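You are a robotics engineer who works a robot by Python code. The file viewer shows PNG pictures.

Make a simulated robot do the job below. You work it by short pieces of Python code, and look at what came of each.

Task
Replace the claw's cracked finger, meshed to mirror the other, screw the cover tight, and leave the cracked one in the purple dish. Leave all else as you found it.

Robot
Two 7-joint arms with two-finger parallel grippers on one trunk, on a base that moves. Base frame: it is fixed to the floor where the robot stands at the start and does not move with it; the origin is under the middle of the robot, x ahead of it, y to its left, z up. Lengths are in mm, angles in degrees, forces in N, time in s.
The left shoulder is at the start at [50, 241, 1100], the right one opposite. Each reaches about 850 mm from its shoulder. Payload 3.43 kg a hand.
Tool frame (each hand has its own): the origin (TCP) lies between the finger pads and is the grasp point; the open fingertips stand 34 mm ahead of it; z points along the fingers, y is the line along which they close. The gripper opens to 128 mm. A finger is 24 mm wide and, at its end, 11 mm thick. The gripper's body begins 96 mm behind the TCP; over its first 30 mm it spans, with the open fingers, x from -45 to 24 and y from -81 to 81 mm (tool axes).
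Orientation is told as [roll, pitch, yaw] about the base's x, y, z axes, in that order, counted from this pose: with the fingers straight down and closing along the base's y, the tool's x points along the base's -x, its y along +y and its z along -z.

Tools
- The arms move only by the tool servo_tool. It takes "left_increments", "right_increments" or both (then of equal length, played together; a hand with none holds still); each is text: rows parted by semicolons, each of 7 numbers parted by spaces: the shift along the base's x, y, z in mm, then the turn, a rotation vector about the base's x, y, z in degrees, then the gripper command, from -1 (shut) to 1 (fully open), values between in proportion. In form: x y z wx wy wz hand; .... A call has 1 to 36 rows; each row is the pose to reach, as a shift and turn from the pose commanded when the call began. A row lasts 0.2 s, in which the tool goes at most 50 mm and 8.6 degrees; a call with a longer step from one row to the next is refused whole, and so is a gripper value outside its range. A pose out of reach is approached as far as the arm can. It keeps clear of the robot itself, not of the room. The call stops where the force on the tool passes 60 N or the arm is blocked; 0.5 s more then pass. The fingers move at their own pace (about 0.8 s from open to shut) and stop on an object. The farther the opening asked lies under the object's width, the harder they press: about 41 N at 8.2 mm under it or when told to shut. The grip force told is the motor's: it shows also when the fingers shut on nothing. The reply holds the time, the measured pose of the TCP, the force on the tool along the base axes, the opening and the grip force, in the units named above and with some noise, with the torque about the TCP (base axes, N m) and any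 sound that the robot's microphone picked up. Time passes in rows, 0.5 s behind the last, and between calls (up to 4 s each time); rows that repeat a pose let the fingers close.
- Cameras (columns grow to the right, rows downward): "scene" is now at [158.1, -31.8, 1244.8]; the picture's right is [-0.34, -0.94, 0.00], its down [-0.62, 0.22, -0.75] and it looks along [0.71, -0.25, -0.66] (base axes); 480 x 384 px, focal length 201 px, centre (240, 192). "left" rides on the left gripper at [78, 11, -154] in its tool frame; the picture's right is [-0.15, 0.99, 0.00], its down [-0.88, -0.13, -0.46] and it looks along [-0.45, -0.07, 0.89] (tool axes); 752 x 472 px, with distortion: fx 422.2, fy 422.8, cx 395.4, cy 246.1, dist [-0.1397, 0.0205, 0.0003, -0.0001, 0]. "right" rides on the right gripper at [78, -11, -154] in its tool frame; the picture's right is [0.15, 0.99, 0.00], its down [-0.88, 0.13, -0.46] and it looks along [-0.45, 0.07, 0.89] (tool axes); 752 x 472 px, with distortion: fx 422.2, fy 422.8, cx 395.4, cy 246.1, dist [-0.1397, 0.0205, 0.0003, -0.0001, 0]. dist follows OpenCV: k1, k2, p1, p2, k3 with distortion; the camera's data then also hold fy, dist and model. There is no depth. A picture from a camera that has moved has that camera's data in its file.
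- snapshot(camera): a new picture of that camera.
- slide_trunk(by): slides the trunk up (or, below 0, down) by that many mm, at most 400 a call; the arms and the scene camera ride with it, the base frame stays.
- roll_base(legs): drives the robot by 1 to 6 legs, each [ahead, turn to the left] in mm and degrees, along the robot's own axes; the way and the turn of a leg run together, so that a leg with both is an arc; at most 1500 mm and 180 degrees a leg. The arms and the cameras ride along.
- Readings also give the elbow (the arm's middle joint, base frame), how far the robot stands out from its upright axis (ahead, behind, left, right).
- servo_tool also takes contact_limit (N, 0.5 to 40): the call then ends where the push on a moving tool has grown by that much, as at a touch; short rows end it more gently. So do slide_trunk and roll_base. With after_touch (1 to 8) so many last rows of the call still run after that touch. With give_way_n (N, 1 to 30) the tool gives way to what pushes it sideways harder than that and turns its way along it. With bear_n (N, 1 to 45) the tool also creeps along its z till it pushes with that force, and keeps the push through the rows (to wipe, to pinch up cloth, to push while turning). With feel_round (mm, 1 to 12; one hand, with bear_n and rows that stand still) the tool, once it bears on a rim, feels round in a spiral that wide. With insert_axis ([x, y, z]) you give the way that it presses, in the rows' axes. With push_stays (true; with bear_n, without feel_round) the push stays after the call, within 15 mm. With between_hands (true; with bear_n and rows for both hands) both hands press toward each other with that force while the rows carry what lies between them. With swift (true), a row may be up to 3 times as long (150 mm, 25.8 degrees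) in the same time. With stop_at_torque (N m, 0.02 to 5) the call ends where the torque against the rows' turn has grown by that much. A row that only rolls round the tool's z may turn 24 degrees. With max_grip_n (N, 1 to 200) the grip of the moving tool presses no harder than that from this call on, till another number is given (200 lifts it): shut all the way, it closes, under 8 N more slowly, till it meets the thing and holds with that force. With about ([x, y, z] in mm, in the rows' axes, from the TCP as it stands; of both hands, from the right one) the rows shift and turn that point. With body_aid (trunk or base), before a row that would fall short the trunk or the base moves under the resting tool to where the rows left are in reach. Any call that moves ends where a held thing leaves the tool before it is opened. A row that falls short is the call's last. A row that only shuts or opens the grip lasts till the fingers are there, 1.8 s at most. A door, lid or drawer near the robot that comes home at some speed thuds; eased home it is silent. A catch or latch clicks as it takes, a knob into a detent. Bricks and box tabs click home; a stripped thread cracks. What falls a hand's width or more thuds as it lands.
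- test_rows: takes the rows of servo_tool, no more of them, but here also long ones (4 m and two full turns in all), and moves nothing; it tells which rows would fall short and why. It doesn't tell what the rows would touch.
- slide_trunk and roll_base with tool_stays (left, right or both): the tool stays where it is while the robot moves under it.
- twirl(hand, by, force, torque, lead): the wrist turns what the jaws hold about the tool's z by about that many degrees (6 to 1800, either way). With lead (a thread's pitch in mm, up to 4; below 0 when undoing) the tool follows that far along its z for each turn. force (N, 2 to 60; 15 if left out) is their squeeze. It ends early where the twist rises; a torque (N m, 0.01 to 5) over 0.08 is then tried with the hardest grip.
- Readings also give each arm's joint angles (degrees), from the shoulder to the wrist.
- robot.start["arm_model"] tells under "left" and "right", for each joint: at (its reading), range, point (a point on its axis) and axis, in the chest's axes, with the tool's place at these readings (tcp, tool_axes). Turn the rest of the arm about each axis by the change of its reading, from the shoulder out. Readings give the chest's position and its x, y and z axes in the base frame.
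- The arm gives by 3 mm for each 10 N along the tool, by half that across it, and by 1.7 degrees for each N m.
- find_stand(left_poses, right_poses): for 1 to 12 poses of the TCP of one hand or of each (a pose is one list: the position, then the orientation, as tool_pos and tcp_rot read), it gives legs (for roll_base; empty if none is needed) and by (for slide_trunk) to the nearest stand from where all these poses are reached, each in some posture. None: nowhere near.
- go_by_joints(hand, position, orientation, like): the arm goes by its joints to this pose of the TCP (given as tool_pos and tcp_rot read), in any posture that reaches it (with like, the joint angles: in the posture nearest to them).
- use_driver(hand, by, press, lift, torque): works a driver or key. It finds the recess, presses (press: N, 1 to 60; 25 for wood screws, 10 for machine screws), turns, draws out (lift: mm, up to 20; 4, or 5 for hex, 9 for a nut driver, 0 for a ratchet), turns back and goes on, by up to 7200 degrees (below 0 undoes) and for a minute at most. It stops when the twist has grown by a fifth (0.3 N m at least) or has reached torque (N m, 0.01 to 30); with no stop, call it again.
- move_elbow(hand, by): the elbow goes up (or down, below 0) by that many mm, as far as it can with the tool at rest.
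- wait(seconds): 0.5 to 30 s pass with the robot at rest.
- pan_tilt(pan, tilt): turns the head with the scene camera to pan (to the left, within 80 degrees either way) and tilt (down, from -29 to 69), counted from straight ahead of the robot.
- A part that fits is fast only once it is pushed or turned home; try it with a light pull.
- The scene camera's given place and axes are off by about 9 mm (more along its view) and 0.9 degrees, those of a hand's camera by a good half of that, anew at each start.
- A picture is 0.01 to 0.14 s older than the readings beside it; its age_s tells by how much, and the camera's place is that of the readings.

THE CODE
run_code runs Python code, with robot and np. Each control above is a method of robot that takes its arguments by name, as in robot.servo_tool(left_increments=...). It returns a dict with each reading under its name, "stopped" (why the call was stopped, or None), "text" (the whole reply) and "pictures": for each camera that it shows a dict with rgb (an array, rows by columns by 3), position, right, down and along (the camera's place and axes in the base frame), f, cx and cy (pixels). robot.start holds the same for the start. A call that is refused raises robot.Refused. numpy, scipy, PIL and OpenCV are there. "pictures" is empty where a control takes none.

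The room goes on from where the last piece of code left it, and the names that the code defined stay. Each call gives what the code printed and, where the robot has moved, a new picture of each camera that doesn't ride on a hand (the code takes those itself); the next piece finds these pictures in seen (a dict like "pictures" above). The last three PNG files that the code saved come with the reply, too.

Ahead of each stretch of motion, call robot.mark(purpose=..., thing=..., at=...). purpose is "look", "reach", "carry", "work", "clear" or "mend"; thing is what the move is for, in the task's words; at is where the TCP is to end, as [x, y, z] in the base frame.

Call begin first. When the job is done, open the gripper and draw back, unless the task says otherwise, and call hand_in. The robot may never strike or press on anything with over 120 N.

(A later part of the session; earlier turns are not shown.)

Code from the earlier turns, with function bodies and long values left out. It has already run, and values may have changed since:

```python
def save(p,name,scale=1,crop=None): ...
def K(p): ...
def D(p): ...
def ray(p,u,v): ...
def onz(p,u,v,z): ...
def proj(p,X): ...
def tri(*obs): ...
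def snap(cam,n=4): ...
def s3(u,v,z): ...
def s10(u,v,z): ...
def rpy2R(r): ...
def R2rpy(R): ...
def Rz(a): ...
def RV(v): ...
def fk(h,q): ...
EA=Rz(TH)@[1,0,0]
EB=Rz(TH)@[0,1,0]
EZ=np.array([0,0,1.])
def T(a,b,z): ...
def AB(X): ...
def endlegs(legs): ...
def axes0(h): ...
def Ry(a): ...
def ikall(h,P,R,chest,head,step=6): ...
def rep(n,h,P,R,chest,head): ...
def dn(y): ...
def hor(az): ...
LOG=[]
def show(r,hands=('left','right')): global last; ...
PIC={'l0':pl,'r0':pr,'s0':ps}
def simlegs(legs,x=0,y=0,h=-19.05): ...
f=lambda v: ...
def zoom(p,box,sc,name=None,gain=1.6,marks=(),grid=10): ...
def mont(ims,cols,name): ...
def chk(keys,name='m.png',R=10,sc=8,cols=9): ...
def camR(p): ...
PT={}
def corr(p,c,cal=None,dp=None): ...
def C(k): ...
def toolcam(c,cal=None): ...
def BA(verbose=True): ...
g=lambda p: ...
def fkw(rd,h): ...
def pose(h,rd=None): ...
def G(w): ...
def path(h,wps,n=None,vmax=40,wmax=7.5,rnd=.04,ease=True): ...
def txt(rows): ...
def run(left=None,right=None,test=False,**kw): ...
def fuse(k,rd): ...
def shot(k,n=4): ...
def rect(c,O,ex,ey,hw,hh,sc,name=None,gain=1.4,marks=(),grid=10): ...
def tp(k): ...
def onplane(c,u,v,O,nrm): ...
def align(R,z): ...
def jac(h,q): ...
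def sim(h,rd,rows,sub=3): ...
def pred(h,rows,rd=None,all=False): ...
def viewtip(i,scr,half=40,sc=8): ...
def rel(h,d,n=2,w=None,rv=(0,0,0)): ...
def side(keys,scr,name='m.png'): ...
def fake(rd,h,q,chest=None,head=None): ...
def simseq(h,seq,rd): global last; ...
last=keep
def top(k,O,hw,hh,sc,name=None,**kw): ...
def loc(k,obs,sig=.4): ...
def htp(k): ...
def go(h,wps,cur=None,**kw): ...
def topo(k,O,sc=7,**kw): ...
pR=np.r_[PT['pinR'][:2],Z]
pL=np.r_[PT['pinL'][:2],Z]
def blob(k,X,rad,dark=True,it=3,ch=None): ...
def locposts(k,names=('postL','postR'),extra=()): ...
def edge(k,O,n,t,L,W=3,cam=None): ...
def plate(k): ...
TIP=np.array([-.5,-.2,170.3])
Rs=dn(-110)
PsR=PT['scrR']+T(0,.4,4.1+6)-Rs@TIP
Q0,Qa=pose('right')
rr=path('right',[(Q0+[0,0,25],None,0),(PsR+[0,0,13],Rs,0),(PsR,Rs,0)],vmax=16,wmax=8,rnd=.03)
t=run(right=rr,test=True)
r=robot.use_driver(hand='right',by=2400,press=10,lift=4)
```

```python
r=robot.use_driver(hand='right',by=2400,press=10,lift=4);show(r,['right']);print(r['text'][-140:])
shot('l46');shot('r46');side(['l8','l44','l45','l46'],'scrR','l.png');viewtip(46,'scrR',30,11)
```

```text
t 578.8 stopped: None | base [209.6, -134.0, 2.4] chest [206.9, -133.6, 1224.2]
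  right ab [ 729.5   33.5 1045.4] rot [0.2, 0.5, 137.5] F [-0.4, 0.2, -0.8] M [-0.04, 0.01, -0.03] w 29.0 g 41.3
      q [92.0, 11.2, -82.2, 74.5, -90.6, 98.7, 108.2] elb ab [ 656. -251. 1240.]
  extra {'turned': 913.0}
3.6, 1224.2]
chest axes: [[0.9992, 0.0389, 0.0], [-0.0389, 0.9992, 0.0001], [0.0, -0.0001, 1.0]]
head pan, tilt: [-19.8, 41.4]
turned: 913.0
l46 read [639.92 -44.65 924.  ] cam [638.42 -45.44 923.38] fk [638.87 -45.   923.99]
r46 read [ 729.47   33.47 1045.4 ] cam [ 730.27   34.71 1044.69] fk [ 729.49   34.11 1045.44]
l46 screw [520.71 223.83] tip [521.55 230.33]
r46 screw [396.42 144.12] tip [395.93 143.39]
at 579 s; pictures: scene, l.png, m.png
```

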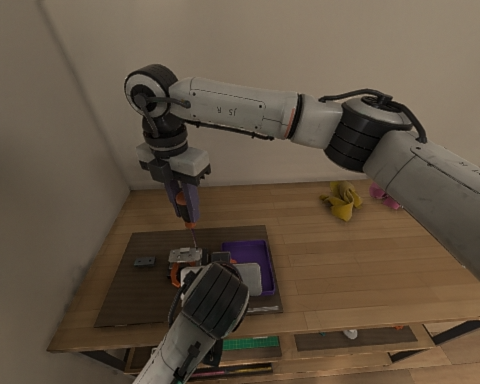

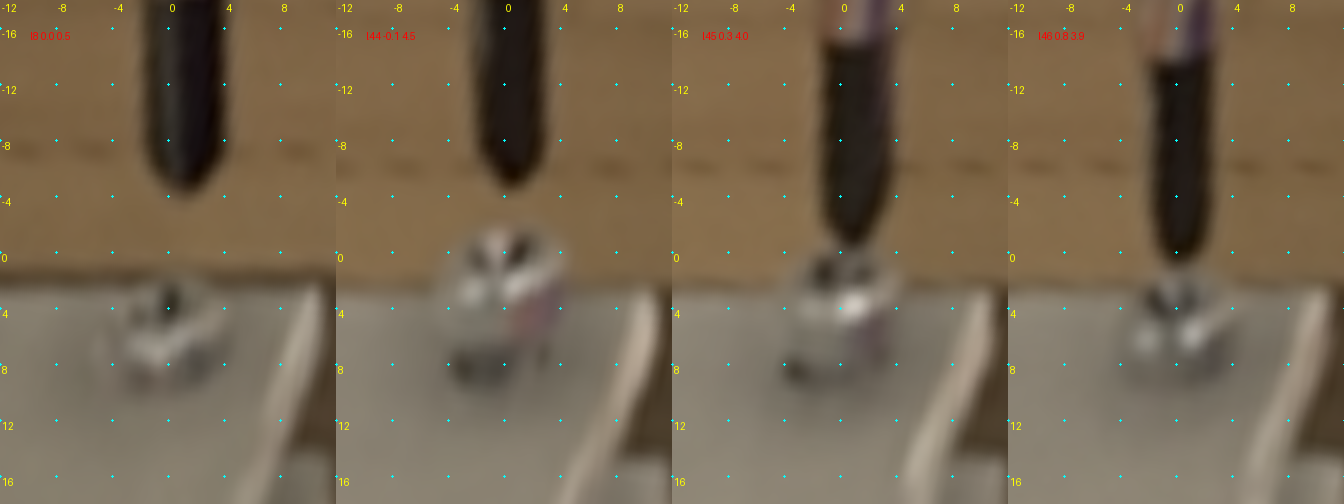

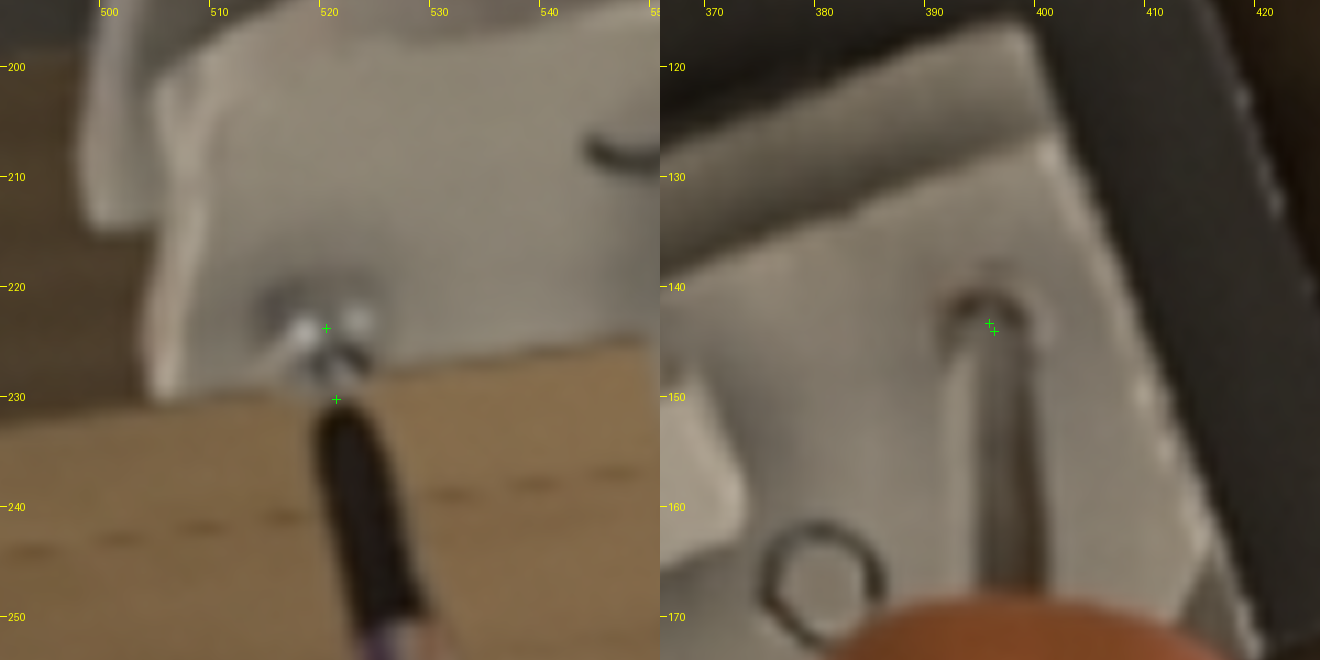

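```python
r=robot.use_driver(hand='right',by=900,press=10,lift=4);show(r,['right']);print(r['text'][-140:])
shot('l47',6);shot('r47',6);side(['l8','l45','l46','l47'],'scrR','l.png')
mont([zoom(PIC[k],(490,80,660,250),5,gain=1.3) for k in('l8','l47')],2,'m.png')
mont([zoom(PIC[k],(340,120,460,330),4,gain=1.3) for k in('r8','r44','r47')],3,'r.png')
```

```text
t 595.6 stopped: the twist has grown | base [209.6, -134.0, 2.4] chest [206.8, -133.5, 1224.0]
  right ab [ 730.9   34.3 1040.4] rot [-0.1, 0.3, -161.2] F [-0.1, -0.4, -0.4] M [-0.04, -0.05, 0.03] w 29.0 g 41.2
      q [91.3, 11.7, -82.4, 75.1, -90.9, 97.7, 46.9] elb ab [ 657. -255. 1234.]
  extra {'turned': 304.0}
9992, 0.0389, 0.0001], [-0.0389, 0.9992, 0.0], [-0.0001, 0.0, 1.0]]
head pan, tilt: [-19.8, 41.4]
turned: 304.0
stopped: the twist has grown
l47 read [639.68 -44.5  923.9 ] cam [638.27 -45.25 923.27] fk [638.79 -44.95 923.83]
r47 read [ 730.91   34.34 1040.4 ] cam [ 728.16   33.69 1038.82] fk [ 729.46   34.17 1038.75]
at 596 s; pictures: scene, l.png, m.png, r.png
```

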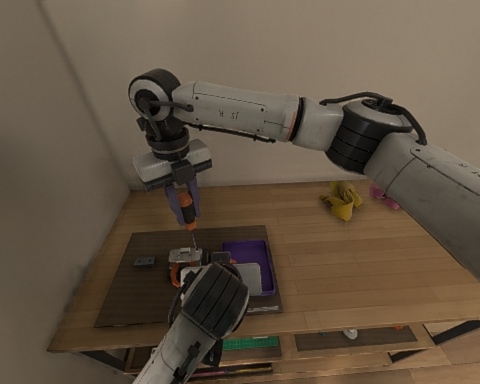

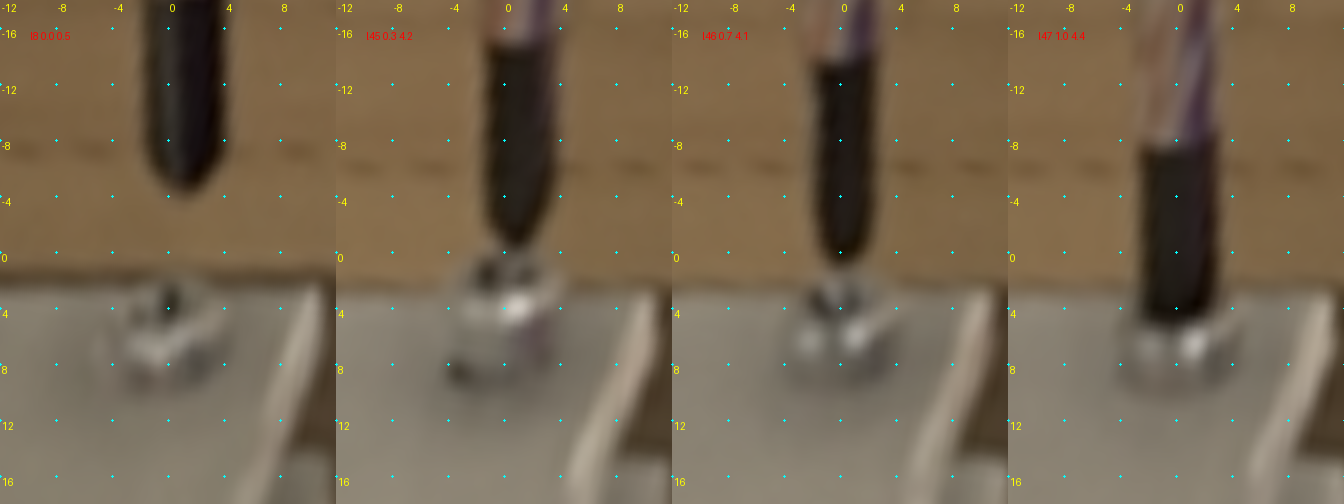

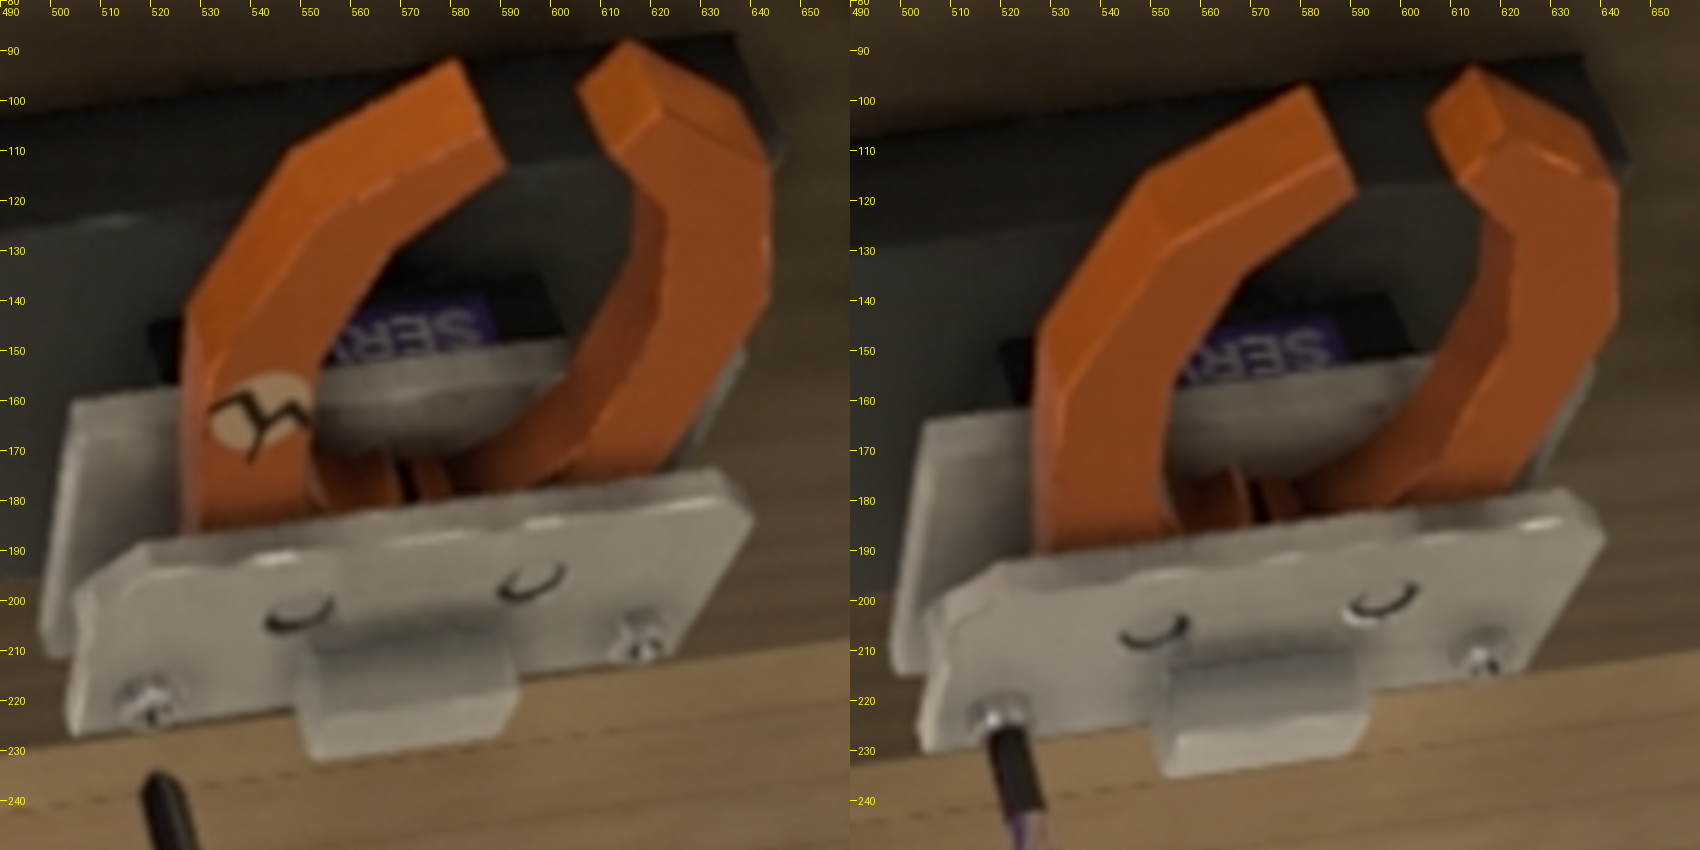

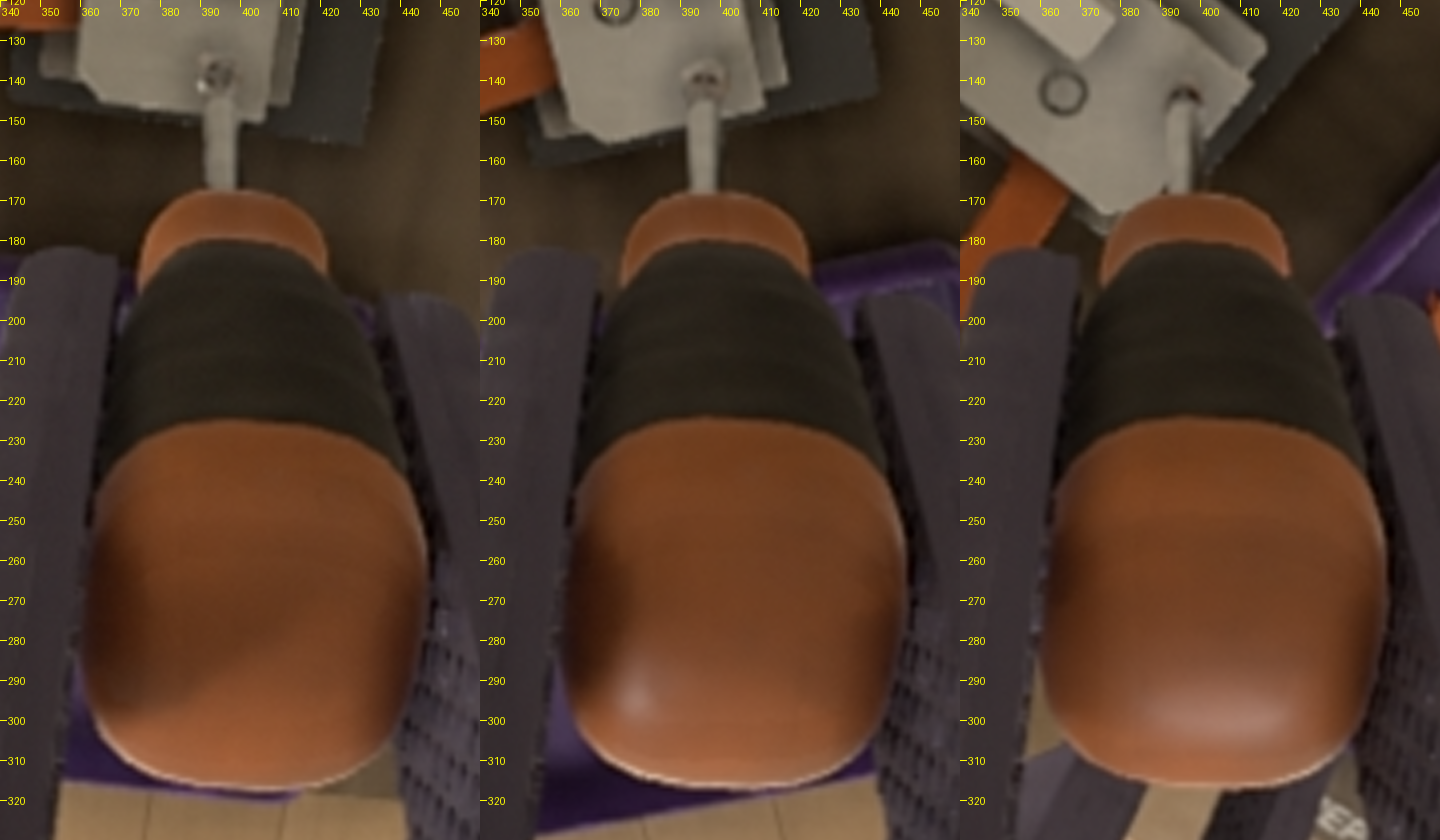

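```python
for bb in(-70,-40):
  for tilt,aa in((7,833.3),(13,831),(15,824)):
    Pho=T(770,bb,1015);Rho=hor(-15);Rl=RV(EA*2.0)@RV(EB*-tilt)@dn(90);Pl=T(aa,27,818.5)-25*Rl[:,2]
    print(bb,tilt,aa);simseq('left',[('ho',[(Pho-45*Rho[:,2],Rho,50),(Pho,Rho,44)]),('lay',[(Pl+[0,0,70],Rl,0),(Pl,Rl,0)])],LOG[-1])
```

```text
-70 7 833.3
ho pred left 11 rows; end [ 24.   4. -60.  99. -43. -37.  61. 343. 206. 944.] max elbow b 225.0 min margins [ 86.  16.  84.  27. 121.  14. 111.]
lay pred left 21 rows; end [ 420.    1.   76. -616.   54.  227.  209.  507.   92. 1150.] max elbow b 200.0 min margins [-250.  -13.   71. -618.  110. -112.  -37.]
-70 13 831
ho pred left 11 rows; end [ 24.   4. -60.  99. -43. -37.  61. 343. 206. 944.] max elbow b 225.0 min margins [ 86.  16.  84.  27. 121.  14. 111.]
lay pred left 20 rows; end [  55.  -31.    2.   33.  -23.  -78.   99.  477.   73. 1087.] max elbow b 200.0 min margins [ 86. -12.  87.  31. 122.  25.  73.]
-70 15 824
ho pred left 11 rows; end [ 24.   4. -60.  99. -43. -37.  61. 343. 206. 944.] max elbow b 225.0 min margins [ 86.  16.  84.  27. 121.  14. 111.]
lay pred left 20 rows; end [  48.  -32.   -0.   43.  -25.  -80.   97.  459.   64. 1063.] max elbow b 200.0 min margins [ 85. -12.  87.  41. 121.  25.  75.]
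-40 7 833.3
ho pred left 11 rows; end [ 23.   7. -57. 102. -39. -35.  58. 331. 224. 942.] max elbow b 242.0 min margins [ 84.  16.  86.  25. 124.  14. 114.]
lay pred left 21 rows; end [  81.  -29.   10.  -11.  -20.  -65.  108.  516.  118. 1278.] max elbow b 218.0 min margins [ 85. -12.  90. -13. 125.  24.  64.]
-40 13 831
ho pred left 11 rows; end [ 23.   7. -57. 102. -39. -35.  58. 331. 224. 942.] max elbow b 242.0 min margins [ 84.  16.  86.  25. 124.  14. 114.]
lay pred left 20 rows; end [  55.  -32.    2.   33.  -23.  -78.   99.  477.   73. 1087.] max elbow b 218.0 min margins [ 85. -12.  91.  31. 125.  25.  73.]
-40 15 824
ho pred left 11 rows; end [ 23.   7. -57. 102. -39. -35.  58. 331. 224. 942.] max elbow b 242.0 min margins [ 84.  16.  86.  25. 124.  14. 114.]
lay pred left 20 rows; end [  48.  -32.   -0.   43.  -25.  -80.   97.  459.   63. 1063.] max elbow b 218.0 min margins [ 84. -12.  91.  41. 125.  25.  75.]
at 596 s; pictures: none, as the robot has not moved
```

```python
def simturn(h,rd,deg):
    B=np.array(rd['chest position']);P,R=pose(h,rd);hd=np.degrees(np.arctan2(rd['chest axes'][0][1],rd['chest axes'][0][0]))
    rows=np.array([[*(Rz(-deg*i/5)@(P-B)+B-P),0,0,-deg*i/5,0] for i in range(1,6)]);s=sim(h,rd,rows);rd=fake(rd,h,s[-1,:7],None,hd+deg)
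    print('turn',deg,s[-1,:7].round(),AB(np.array(rd['chest axes']).T@fk(h,s[-1,:7])[2][3]+B));return rd
for deg in(-12,-16):
  rd=simturn('left',LOG[-1],deg)
  for Pho in(T(780,-80,1015),):
   for tilt,aa in((7,833.3),(10,832)):
    Rho=hor(-15);Rl=RV(EA*2.0)@RV(EB*-tilt)@dn(90);Pl=T(aa,29,818.5)-25*Rl[:,2]
    print(tilt,aa);simseq('left',[('ho',[(Pho-45*Rho[:,2],Rho,50),(Pho,Rho,44)]),('lay',[(Pl+[0,0,70],Rl,0),(Pl,Rl,0)])],rd)
```

```text
turn -12 [  17.   -1.  -51.  121.  -14. -108.   42.] [369.15 151.24 931.43]
7 833.3
ho pred left 11 rows; end [ 23.  13. -57. 106. -46. -46.  66. 390. 225. 946.] max elbow b 241.0 min margins [ 83.  23.  88.  20. 117.   9. 106.]
code37:15: UserWarning: Gimbal lock detected. Setting third angle to zero since it is not possible to uniquely determine all angles.
  print(n,end=' ');s=pred(h,path(h,wps));rd=fake(rd,h,s[-1,:7])
lay pred left 21 rows; end [  50.  -22.    5.   48.  -21.  -92.   97.  505.   64. 1053.] max elbow b 220.0 min margins [ 86.  -2.  90.  38. 119.  14.  75.]
10 832
ho pred left 11 rows; end [ 23.  13. -57. 106. -46. -46.  66. 390. 225. 946.] max elbow b 241.0 min margins [ 83.  23.  88.  20. 117.   9. 106.]
lay pred left 20 rows; end [  45.  -23.    3.   55.  -22.  -91.   96.  491.   61. 1037.] max elbow b 220.0 min margins [ 86.  -2.  90.  38. 119.  15.  76.]
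turn -16 [  16.    2.  -49.  124.  -15. -109.   43.] [378.09 154.41 928.52]
7 833.3
ho pred left 11 rows; end [ 21.  17. -56. 109. -47. -49.  68. 403. 233. 947.] max elbow b 248.0 min margins [ 81.  25.  89.  17. 115.   7. 104.]
lay pred left 21 rows; end [  46.  -20.    6.   56.  -21.  -95.   96.  506.   59. 1034.] max elbow b 228.0 min margins [ 85.   1.  92.  35. 118.  11.  76.]
10 832
ho pred left 11 rows; end [ 21.  17. -56. 109. -47. -49.  68. 403. 233. 947.] max elbow b 248.0 min margins [ 81.  25.  89.  17. 115.   7. 104.]
lay pred left 20 rows; end [  42.  -20.    4.   62.  -21.  -94.   95.  493.   57. 1021.] max elbow b 228.0 min margins [ 85.   1.  92.  35. 118.  12.  77.]
at 596 s; pictures: none, as the robot has not moved
```

```python
Pho=T(775,-75,1015);Rho=hor(-15);Rrh=dn(-90)
Qho=Pho+25*Rho[:,2]+[0,0,53]-Rrh@[-.3,-.2,0]
robot.mark(purpose='carry',thing='screwdriver',at=Qho.round(1).tolist())
run(right=np.array([[0,0,z,0,0,0,0] for z in(6,18,27)],float))
r=robot.roll_base(legs=[[0,-14]],tool_stays='left');show(r)
Ppre=Pho-30*Rho[:,2]
rl=path('left',[(Pho-60*Rho[:,2]-8*EZ,RV(Rho[:,1]*4)@Rho,50),(Ppre,Rho,50)],vmax=25)
rr=path('right',[(Qho,Rrh,0)]);rl=np.r_[[[0,0,0,0,0,0,24]]*2,rl];rr=np.r_[rr,[rr[-1]]*max(1,len(rl)-len(rr))];rl=np.r_[rl,np.repeat(rl[-1:],len(rr)-len(rl),0)]
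P0,Ra=pose('left');Q0,Qa=pose('right')
for a,b in zip(rl,rr):
    R=RV(a[3:6])@Ra;P=P0+a[:3];print(AB(P+34*R[:,2]).round(),AB(P+R@[78,11,-154]).round(),AB(Q0+b[:3]).round())
pred('left',rl);pred('right',rr);t=run(left=rl,right=rr,test=True)
```

```text
t 596.6 stopped: None | base [209.6, -134.0, 2.4] chest [207.0, -133.5, 1224.2]
  right ab [ 730.7   33.4 1066.5] rot [-0.2, 0.4, -161.2] F [0.3, 0.4, -0.1] M [-0.01, 0.01, 0.01] w 29.0 g 41.0
      q [93.9, 11.2, -81.0, 73.9, -89.1, 100.1, 46.6] elb ab [ 652. -254. 1248.]
  extra {"right joints allow a turn about the tool's z of": [120.0, -210.0]}
t 599.6 stopped: None | base [208.2, -132.4, -11.7] chest [207.0, -133.6, 1224.2]
  left ab [639.4 -44.6 923.6] rot [-0.2, -35.4, -13.7] F [-0.1, -0.8, -0.4] M [0.02, -0.01, 0.0] w 24.0 g 0.1
      q [15.6, 0.3, -49.6, 123.2, -14.5, -108.3, 41.4] elb ab [373. 152. 930.]
  right ab [ 743.2  -89.9 1066.3] rot [-0.1, 0.3, -175.6] F [0.8, 0.2, -0.3] M [0.0, 0.02, 0.01] w 29.0 g 41.2
      q [93.8, 11.4, -81.0, 74.1, -89.2, 100.0, 46.9] elb ab [ 601. -352. 1249.]
[659. -45. 896.] [ 487.  -33. 1004.] [ 745.  -90. 1066.]
[659. -45. 896.] [ 487.  -33. 1004.] [ 749.  -89. 1066.]
[663. -46. 900.] [ 487.  -32. 1002.] [ 755.  -88. 1067.]
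[673. -48. 910.] [489. -29. 996.] [ 760.  -87. 1067.]
[685. -51. 923.] [494. -25. 988.] [ 766.  -86. 1067.]
[698. -54. 937.] [501. -21. 980.] [ 771.  -86. 1067.]
[710. -57. 951.] [511. -18. 971.] [ 777.  -85. 1067.]
[721. -60. 966.] [523. -14. 962.] [ 782.  -84. 1067.]
[732. -63. 980.] [537. -11. 953.] [ 788.  -83. 1068.]
[743. -66. 995.] [554.  -9. 945.] [ 794.  -82. 1068.]
[ 757.  -70. 1007.] [574. -10. 939.] [ 798.  -81. 1068.]
[ 772.  -74. 1012.] [592. -15. 938.] [ 799.  -81. 1068.]
[ 779.  -76. 1015.] [600. -17. 937.] [ 799.  -81. 1068.]
pred left 13 rows; end [ 17.  18. -56. 115. -48. -49.  66. 369. 245. 940.] max elbow b 254.0 min margins [ 80.  23.  89.  17. 116.   7. 106.]
pred right 13 rows; end [  95.    2.  -82.   52.  -91.   99.  -38.  600. -301. 1255.] max elbow b -301.0 min margins [ 75.  25.  65.  50.  73.  15. 128.]
every row is in reach
at 600 s; pictures: scene
```

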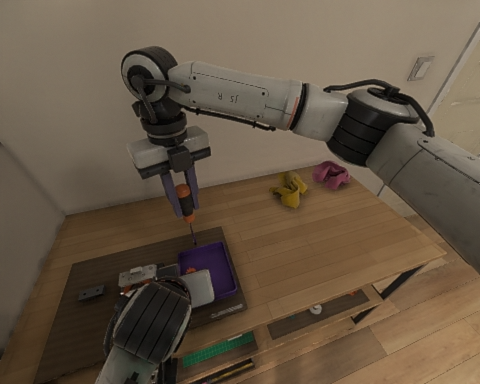

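```python
rl2=path('left',[(Pho-60*Rho[:,2]-8*EZ,RV(Rho[:,1]*4)@Rho,50),(Ppre,Rho,50),(Pho,Rho,48)],vmax=22)
rl2=np.r_[[[0,0,0,0,0,0,24]]*2,rl2];rr2=np.r_[rr,np.repeat(rr[-1:],len(rl2)-len(rr),0)]
t=run(left=rl2,right=rr2,test=True)
if 'every row' in t['text']:
    robot.mark(purpose='reach',thing='screwdriver',at=Pho.round(1).tolist())
    run(left=rl2,right=rr2);shot('l48');shot('r48')
    PR,RR=tp('r48');PL,RL=tp('l48');print('driver axis in left tool',RL.T@(PR+RR@[-.3,-.2,53]-PL),last['stands out'])
    mont([zoom(PIC[k],(280,100,500,400),3,gain=1.6) for k in('l7','l48')],2,'m.png');mont([zoom(PIC[k],(280,80,500,330),3,gain=1.4) for k in('r7','r48')],2,'r.png')
```

```text
every row is in reach
t 602.9 stopped: None | base [208.2, -132.4, -11.7] chest [206.9, -133.5, 1224.4]
  left ab [ 774.8  -73.3 1014.6] rot [-32.8, -89.8, 4.2] F [1.2, -0.5, 0.8] M [0.0, 0.01, -0.02] w 48.7 g 0.1
      q [20.3, 15.2, -55.2, 109.4, -46.3, -46.5, 65.9] elb ab [388. 227. 944.]
  right ab [ 799.5  -82.  1067.2] rot [-0.2, 0.0, -103.7] F [-0.1, 0.3, -1.0] M [0.02, 0.0, -0.01] w 29.0 g 41.0
      q [95.2, 2.1, -82.4, 51.3, -90.7, 99.4, -38.5] elb ab [ 602. -303. 1256.]
  extra {"left joints allow a turn about the tool's z of": [320.0, -60.0], "right joints allow a turn about the tool's z of": [210.0, -130.0]}
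l48 read [ 774.85  -73.29 1014.6 ] cam [ 773.92  -75.77 1014.92] fk [ 774.12  -74.8  1015.41]
r48 read [ 799.53  -81.95 1067.2 ] cam [ 798.27  -80.3  1068.02] fk [ 799.24  -81.17 1067.48]
driver axis in left tool [ 0.35 -0.32 25.35] [632.0, 280.0, 371.0, 300.0]
at 603 s; pictures: scene, m.png, r.png
```

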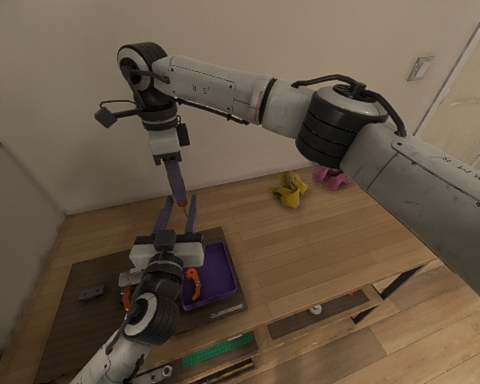

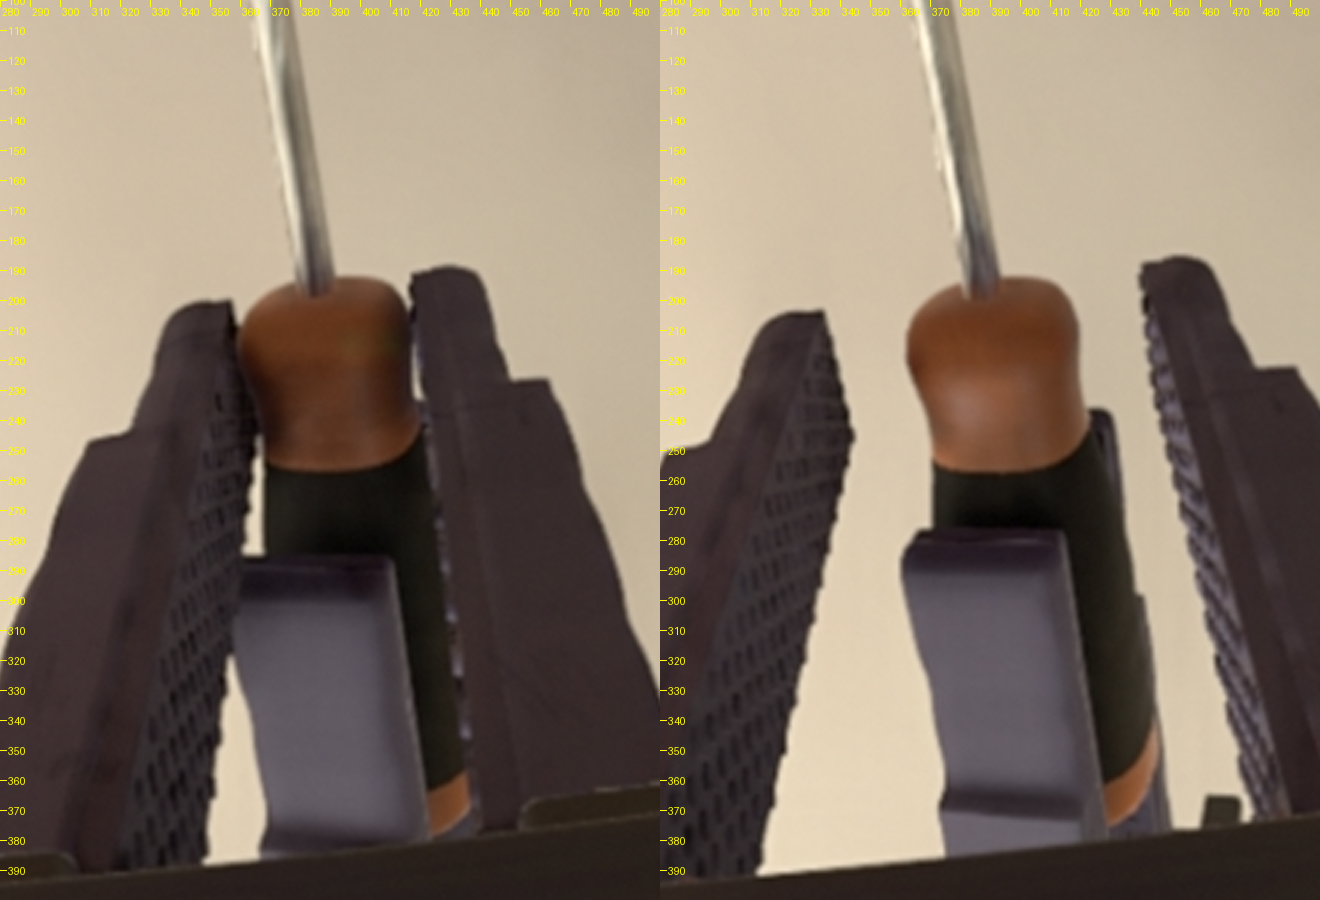

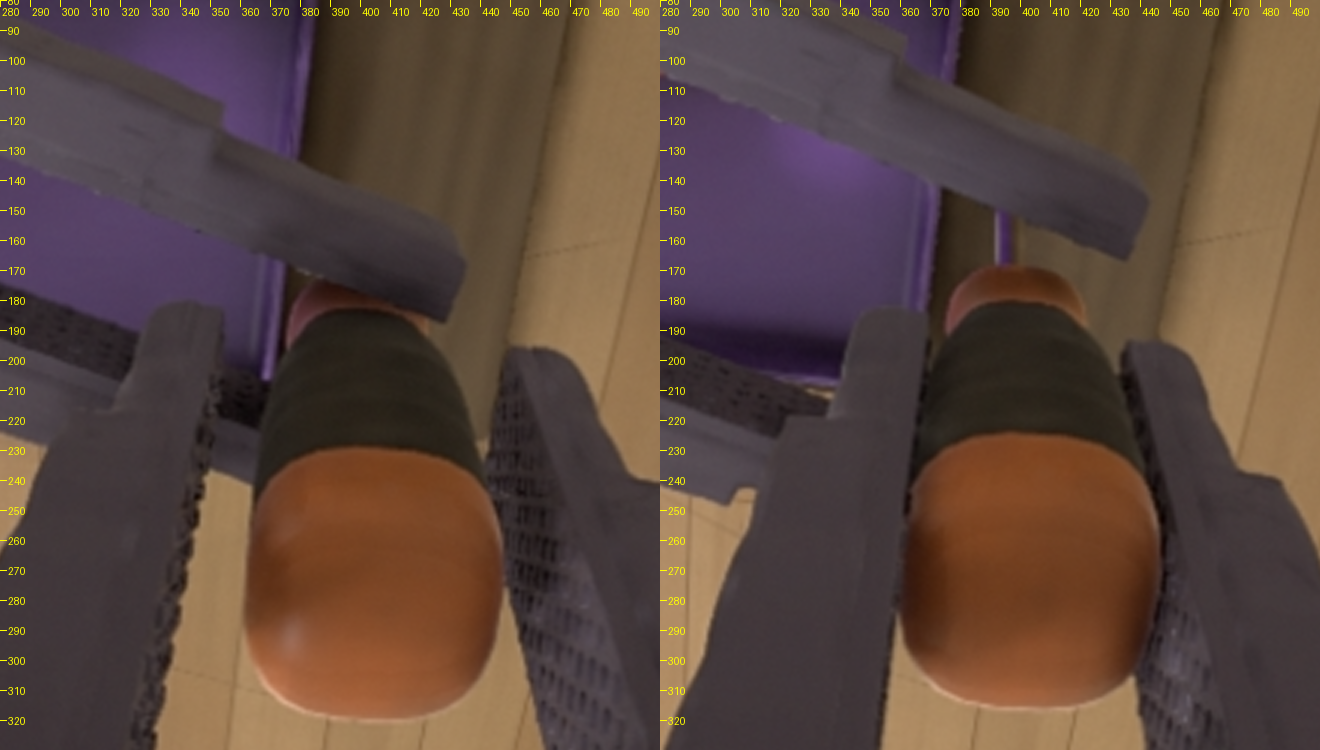

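```python
d=RL[:,1]*.7
run(left=np.array([[*d,0,0,0,0]]),max_grip_n=200)
P0,Ra=pose('left');Q0,Qa=pose('right')
Rl=RV(EA*3.0)@RV(EB*-8)@dn(90);Pl=T(833,30,819.5)-25.3*Rl[:,2]
rr=path('right',[(Q0+[0,0,105],None,60),(T(690,-255,1195),dn(-70),100)],vmax=35,rnd=.02);rr[:,6]=np.maximum(rr[:,6],60);rr=np.r_[[[0,0,0,0,0,0,60]],rr]
rl=path('left',[(Pl+[0,0,70],Rl,0),(Pl+[0,0,10],Rl,0)],vmax=35)
rl=np.r_[np.zeros((6,7)),rl];rr=np.r_[rr,np.repeat(rr[-1:],len(rl)-len(rr),0)]
for a,b in zip(rl,rr):
    R=RV(a[3:6])@Ra;P=P0+a[:3]
    print('tip',AB(P+R@[117,0,25]).round(),'butt',AB(P+R@[-90,0,25]).round(),'cam',AB(P+R@[78,11,-154]).round(),'wrist',AB(P+R@[0,0,-236]).round(),'R',AB(Q0+b[:3]).round())
pred('left',rl);pred('right',rr)
t=run(left=np.r_[rl,[rl[-1]-[0,0,13,0,0,0,0]]],right=np.r_[rr,rr[-1:]],test=True)
```

```text
t 603.8 stopped: None | base [208.2, -132.4, -11.7] chest [207.0, -133.5, 1224.4]
  left ab [ 775.3  -72.9 1014.8] rot [-34.4, -89.9, 5.5] F [0.8, 0.1, 0.7] M [-0.04, -0.05, 0.0] w 26.9 g 41.0
      q [20.3, 15.3, -55.2, 109.4, -46.2, -46.5, 65.9] elb ab [386. 233. 944.]
  extra {"left joints allow a turn about the tool's z of": [320.0, -60.0]}
tip [799. -79. 898.] butt [ 800.  -79. 1105.] cam [629. -22. 937.] wrist [ 547.  -11. 1015.] R [ 800.  -82. 1068.]
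tip [799. -79. 898.] butt [ 800.  -79. 1105.] cam [629. -22. 937.] wrist [ 547.  -11. 1015.] R [ 800.  -82. 1079.]
tip [799. -79. 898.] butt [ 800.  -79. 1105.] cam [629. -22. 937.] wrist [ 547.  -11. 1015.] R [ 800.  -82. 1103.]
tip [799. -79. 898.] butt [ 800.  -79. 1105.] cam [629. -22. 937.] wrist [ 547.  -11. 1015.] R [ 800.  -82. 1137.]
tip [799. -79. 898.] butt [ 800.  -79. 1105.] cam [629. -22. 937.] wrist [ 547.  -11. 1015.] R [ 798.  -84. 1170.]
tip [799. -79. 898.] butt [ 800.  -79. 1105.] cam [629. -22. 937.] wrist [ 547.  -11. 1015.] R [ 782. -110. 1176.]
tip [798. -79. 895.] butt [ 803.  -75. 1102.] cam [627. -26. 938.] wrist [ 547.  -15. 1017.] R [ 764. -139. 1180.]
tip [794. -80. 891.] butt [ 810.  -65. 1097.] cam [624. -33. 940.] wrist [ 547.  -23. 1023.] R [ 745. -168. 1184.]
tip [790. -80. 885.] butt [ 819.  -51. 1088.] cam [620. -44. 944.] wrist [ 549.  -34. 1032.] R [ 727. -196. 1187.]
tip [786. -82. 880.] butt [ 827.  -37. 1078.] cam [619. -54. 949.] wrist [ 553.  -43. 1042.] R [ 709. -225. 1191.]
tip [784. -83. 877.] butt [ 834.  -22. 1068.] cam [619. -63. 956.] wrist [ 560.  -52. 1052.] R [ 696. -246. 1194.]
tip [781. -85. 874.] butt [ 840.   -8. 1057.] cam [622. -72. 964.] wrist [ 569.  -59. 1064.] R [ 690. -255. 1195.]
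tip [780. -87. 872.] butt [ 845.    6. 1045.] cam [627. -80. 973.] wrist [ 580.  -64. 1075.] R [ 690. -255. 1195.]
tip [780. -89. 871.] butt [ 849.   20. 1032.] cam [634. -87. 982.] wrist [ 593.  -68. 1087.] R [ 690. -255. 1195.]
tip [780. -92. 870.] butt [ 852.   33. 1019.] cam [643. -92. 992.] wrist [ 608.  -69. 1098.] R [ 690. -255. 1195.]
tip [782. -93. 871.] butt [ 854.   46. 1005.] cam [ 654.  -96. 1002.] wrist [ 625.  -69. 1108.] R [ 690. -255. 1195.]
tip [784. -95. 871.] butt [855.  58. 992.] cam [ 667.  -99. 1012.] wrist [ 643.  -66. 1118.] R [ 690. -255. 1195.]
tip [788. -96. 873.] butt [854.  70. 978.] cam [ 681.  -99. 1022.] wrist [ 663.  -61. 1127.] R [ 690. -255. 1195.]
tip [793. -96. 874.] butt [853.  80. 964.] cam [ 697.  -97. 1031.] wrist [ 683.  -54. 1135.] R [ 690. -255. 1195.]
tip [799. -96. 876.] butt [851.  90. 950.] cam [ 714.  -94. 1039.] wrist [ 705.  -45. 1141.] R [ 690. -255. 1195.]
tip [805. -95. 878.] butt [848.  99. 936.] cam [ 733.  -89. 1046.] wrist [ 726.  -34. 1146.] R [ 690. -255. 1195.]
tip [813. -94. 880.] butt [844. 106. 923.] cam [ 752.  -81. 1053.] wrist [ 748.  -20. 1149.] R [ 690. -255. 1195.]
tip [821. -91. 881.] butt [839. 113. 909.] cam [ 772.  -72. 1057.] wrist [ 770.   -5. 1149.] R [ 690. -255. 1195.]
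tip [829. -89. 876.] butt [835. 118. 893.] cam [ 788.  -63. 1053.] wrist [ 787.    9. 1142.] R [ 690. -255. 1195.]
tip [832. -87. 856.] butt [833. 120. 868.] cam [ 796.  -58. 1034.] wrist [ 795.   15. 1121.] R [ 690. -255. 1195.]
tip [833. -87. 834.] butt [833. 120. 845.] cam [ 797.  -57. 1012.] wrist [ 796.   16. 1099.] R [ 690. -255. 1195.]
tip [833. -87. 824.] butt [833. 120. 835.] cam [ 797.  -57. 1001.] wrist [ 797.   16. 1088.] R [ 690. -255. 1195.]
pred left 27 rows; end [  47.  -22.    5.   55.  -23.  -95.   96.  501.   55. 1041.] max elbow b 232.0 min margins [ 84.  -2.  92.  35. 118.  13.  76.]
pred right 27 rows; end [ 104.   37.  -71.   92.  -77.  117.  -48.  548. -480. 1292.] max elbow b -273.0 min margins [ 64.  20.  65.  37.  73.  -2. 124.]
every row is in reach
at 604 s; pictures: scene
```

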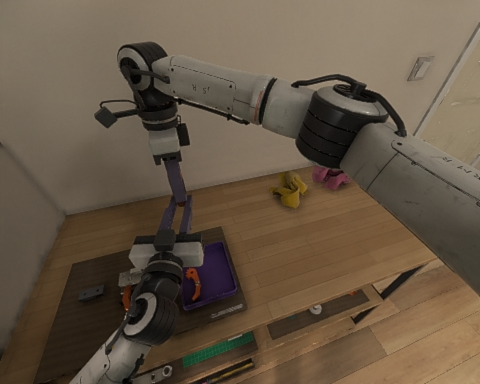

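```python
robot.mark(purpose='carry',thing='screwdriver',at=Pl.round(1).tolist())
r=run(left=rl,right=rr)
if r['stopped'] is None and np.linalg.norm(pose('left')[0]-Pl-[0,0,10])<4 and last['left_grip_width']>25:
    run(left=rel('left',[0,0,-15],5),contact_limit=3)
shot('l49');shot('r49');shot('s49')
mont([zoom(PIC[k],(250,0,752,400),1.6,gain=1.3,grid=50) for k in('l5','l49')],2,'m.png');zoom(PIC['r49'],(0,0,752,472),1.6,'r.png',grid=50,gain=1.3)
```

```text
t 610.1 stopped: None | base [208.2, -132.4, -11.7] chest [207.5, -134.4, 1223.3]
  left ab [828.6  27.7 854.2] rot [-7.8, -3.0, 76.1] F [0.5, -0.4, 1.0] M [-0.01, 0.0, -0.03] w 26.9 g 40.8
      q [47.1, -14.1, -10.3, 55.4, -6.9, -97.1, 103.6] elb ab [ 512.   92. 1032.]
  right ab [ 689.4 -253.7 1194.9] rot [-0.1, 0.1, -83.8] F [0.3, 0.9, 0.1] M [0.04, 0.0, -0.02] w 100.7 g 0.0
      q [118.9, 38.4, -92.2, 91.7, -66.4, 104.8, -51.9] elb ab [ 523. -485. 1347.]
  extra {"left joints allow a turn about the tool's z of": [300.0, -10.0], "right joints allow a turn about the tool's z of": [240.0, -120.0]}
t 611.6 stopped: stopped in row 5 (left hand): the force on the tool changed by as much as was asked; the commanded pose now lies on the row's line, as far along as the tool got | base [208.2, -132.4, -11.7] chest [207.3, -134.3, 1223.2]
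  left ab [830.2  27.7 844.6] rot [-7.8, -3.0, 76.1] F [0.0, -0.3, 0.6] M [0.03, 0.06, 0.04] w 26.9 g 41.1
      q [46.8, -14.1, -10.2, 54.3, -7.1, -95.7, 103.6] elb ab [ 509.   94. 1032.]
  extra {"left joints allow a turn about the tool's z of": [300.0, 0.0], 'stopped in row 5 (left hand)': "the force on the tool changed by as much as was asked; the commanded pose now lies on the row's line, as far along as the tool got"}
l49 read [830.15  27.72 844.6 ] cam [827.69  26.88 844.57] fk [829.4   27.24 845.2 ]
r49 read [ 689.22 -253.72 1194.9 ] cam [ 688.71 -253.57 1195.04] fk [ 689.81 -254.82 1193.5 ]
at 612 s; pictures: scene, m.png, r.png
```

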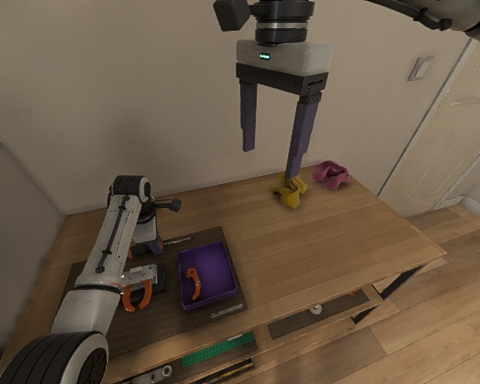

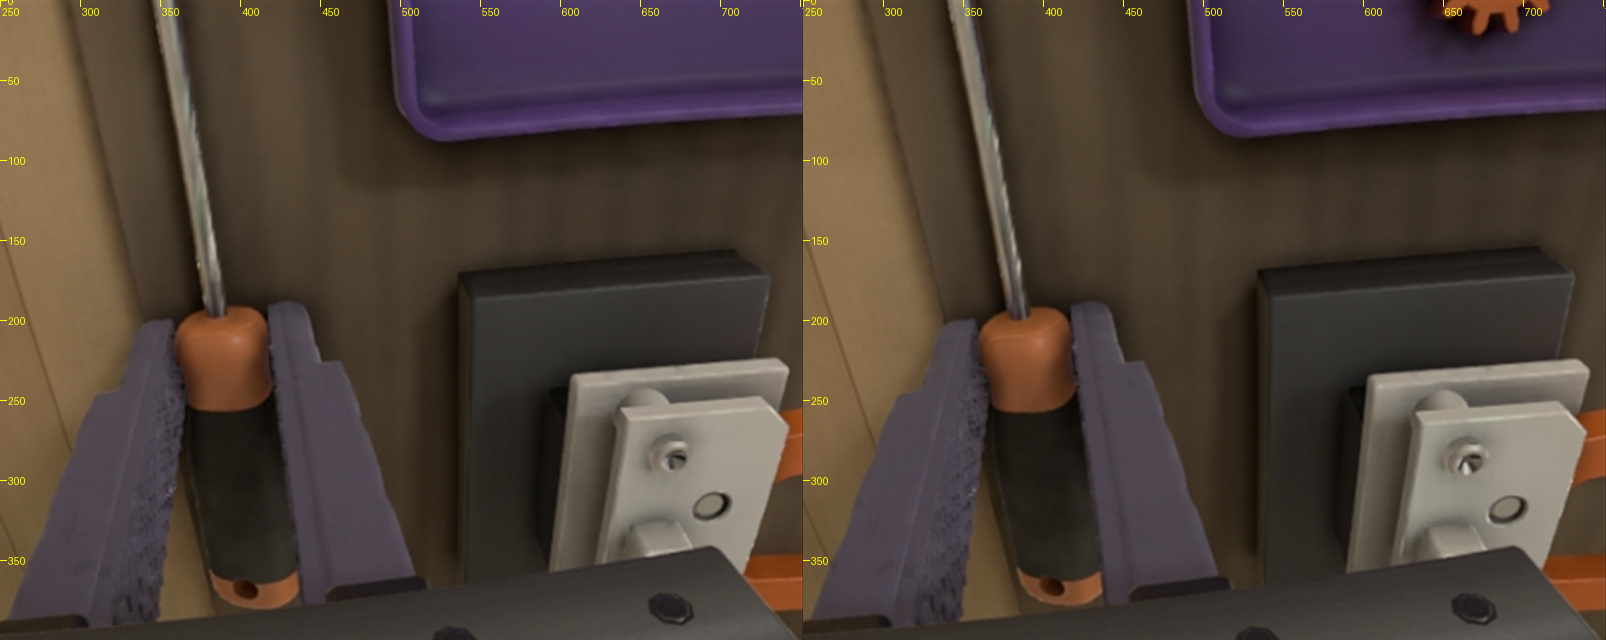

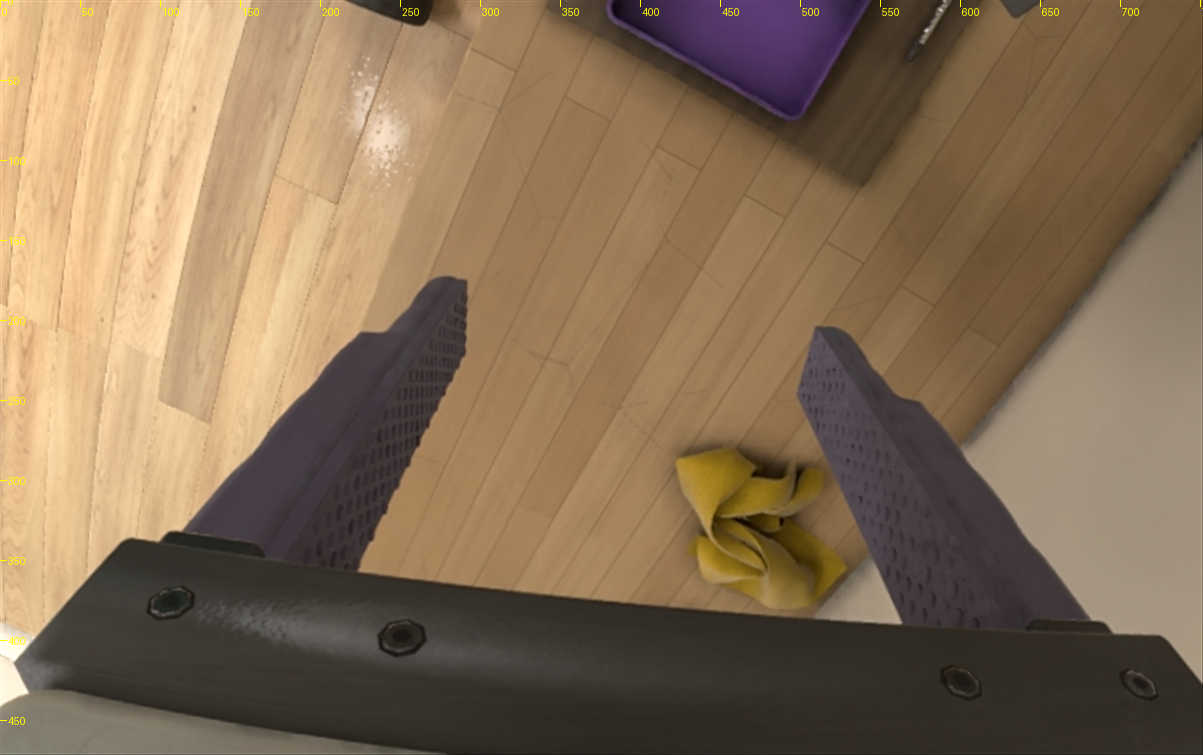

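```python
P0,Ra=pose('left');Pend=T(822,28,1005)
rl=path('left',[(P0+[0,0,40],None,46),(Pend,None,100)],vmax=35);rl[:,6]=np.maximum(rl[:,6],46);rl=np.r_[[[0,0,0,0,0,0,46]],rl]
s=pred('left',rl);t=run(left=rl,test=True)
if 'every row' in t['text'] and s[:,8].max()<260:
    robot.mark(purpose='clear',thing='screwdriver',at=Pend.round(1).tolist())
    run(left=rl)
shot('l50',8);shot('s50',6)
zoom(PIC['l50'],(250,0,752,330),3,'l.png',gain=1.3,grid=50)
mont([top(k,(pR+pL)/2-25*EA,60,62,6) for k in('r8','l50')],2,'m.png');zoom(PIC['s50'],(60,215,260,335),7,'s.png',grid=0)
print([x for x in LOG if any('sound' in k for k in x)])
```

```text
pred left 8 rows; end [  58.  -16.   -9.   66.   -7. -118.  102.  541.   84. 1083.] max elbow b 91.0 min margins [112.   7. 137.  52. 157.  -3.  68.]
every row is in reach
t 615.9 stopped: None | base [208.2, -132.4, -11.7] chest [207.4, -134.4, 1223.3]
  left ab [ 820.9   27.2 1004.2] rot [-8.0, -3.0, 76.1] F [-0.3, 0.5, -0.2] M [-0.03, -0.03, 0.0] w 99.6 g 0.0
      q [83.0, 13.1, -74.4, 65.8, 69.9, -96.7, 137.2] elb ab [ 576.  224. 1192.]
  extra {"left joints allow a turn about the tool's z of": [310.0, -40.0]}
l50 read [ 820.91   27.2  1004.2 ] cam [ 819.99   25.65 1004.9 ] fk [ 820.61   26.17 1004.86]
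[]
at 616 s; pictures: scene, l.png, m.png, s.png
```

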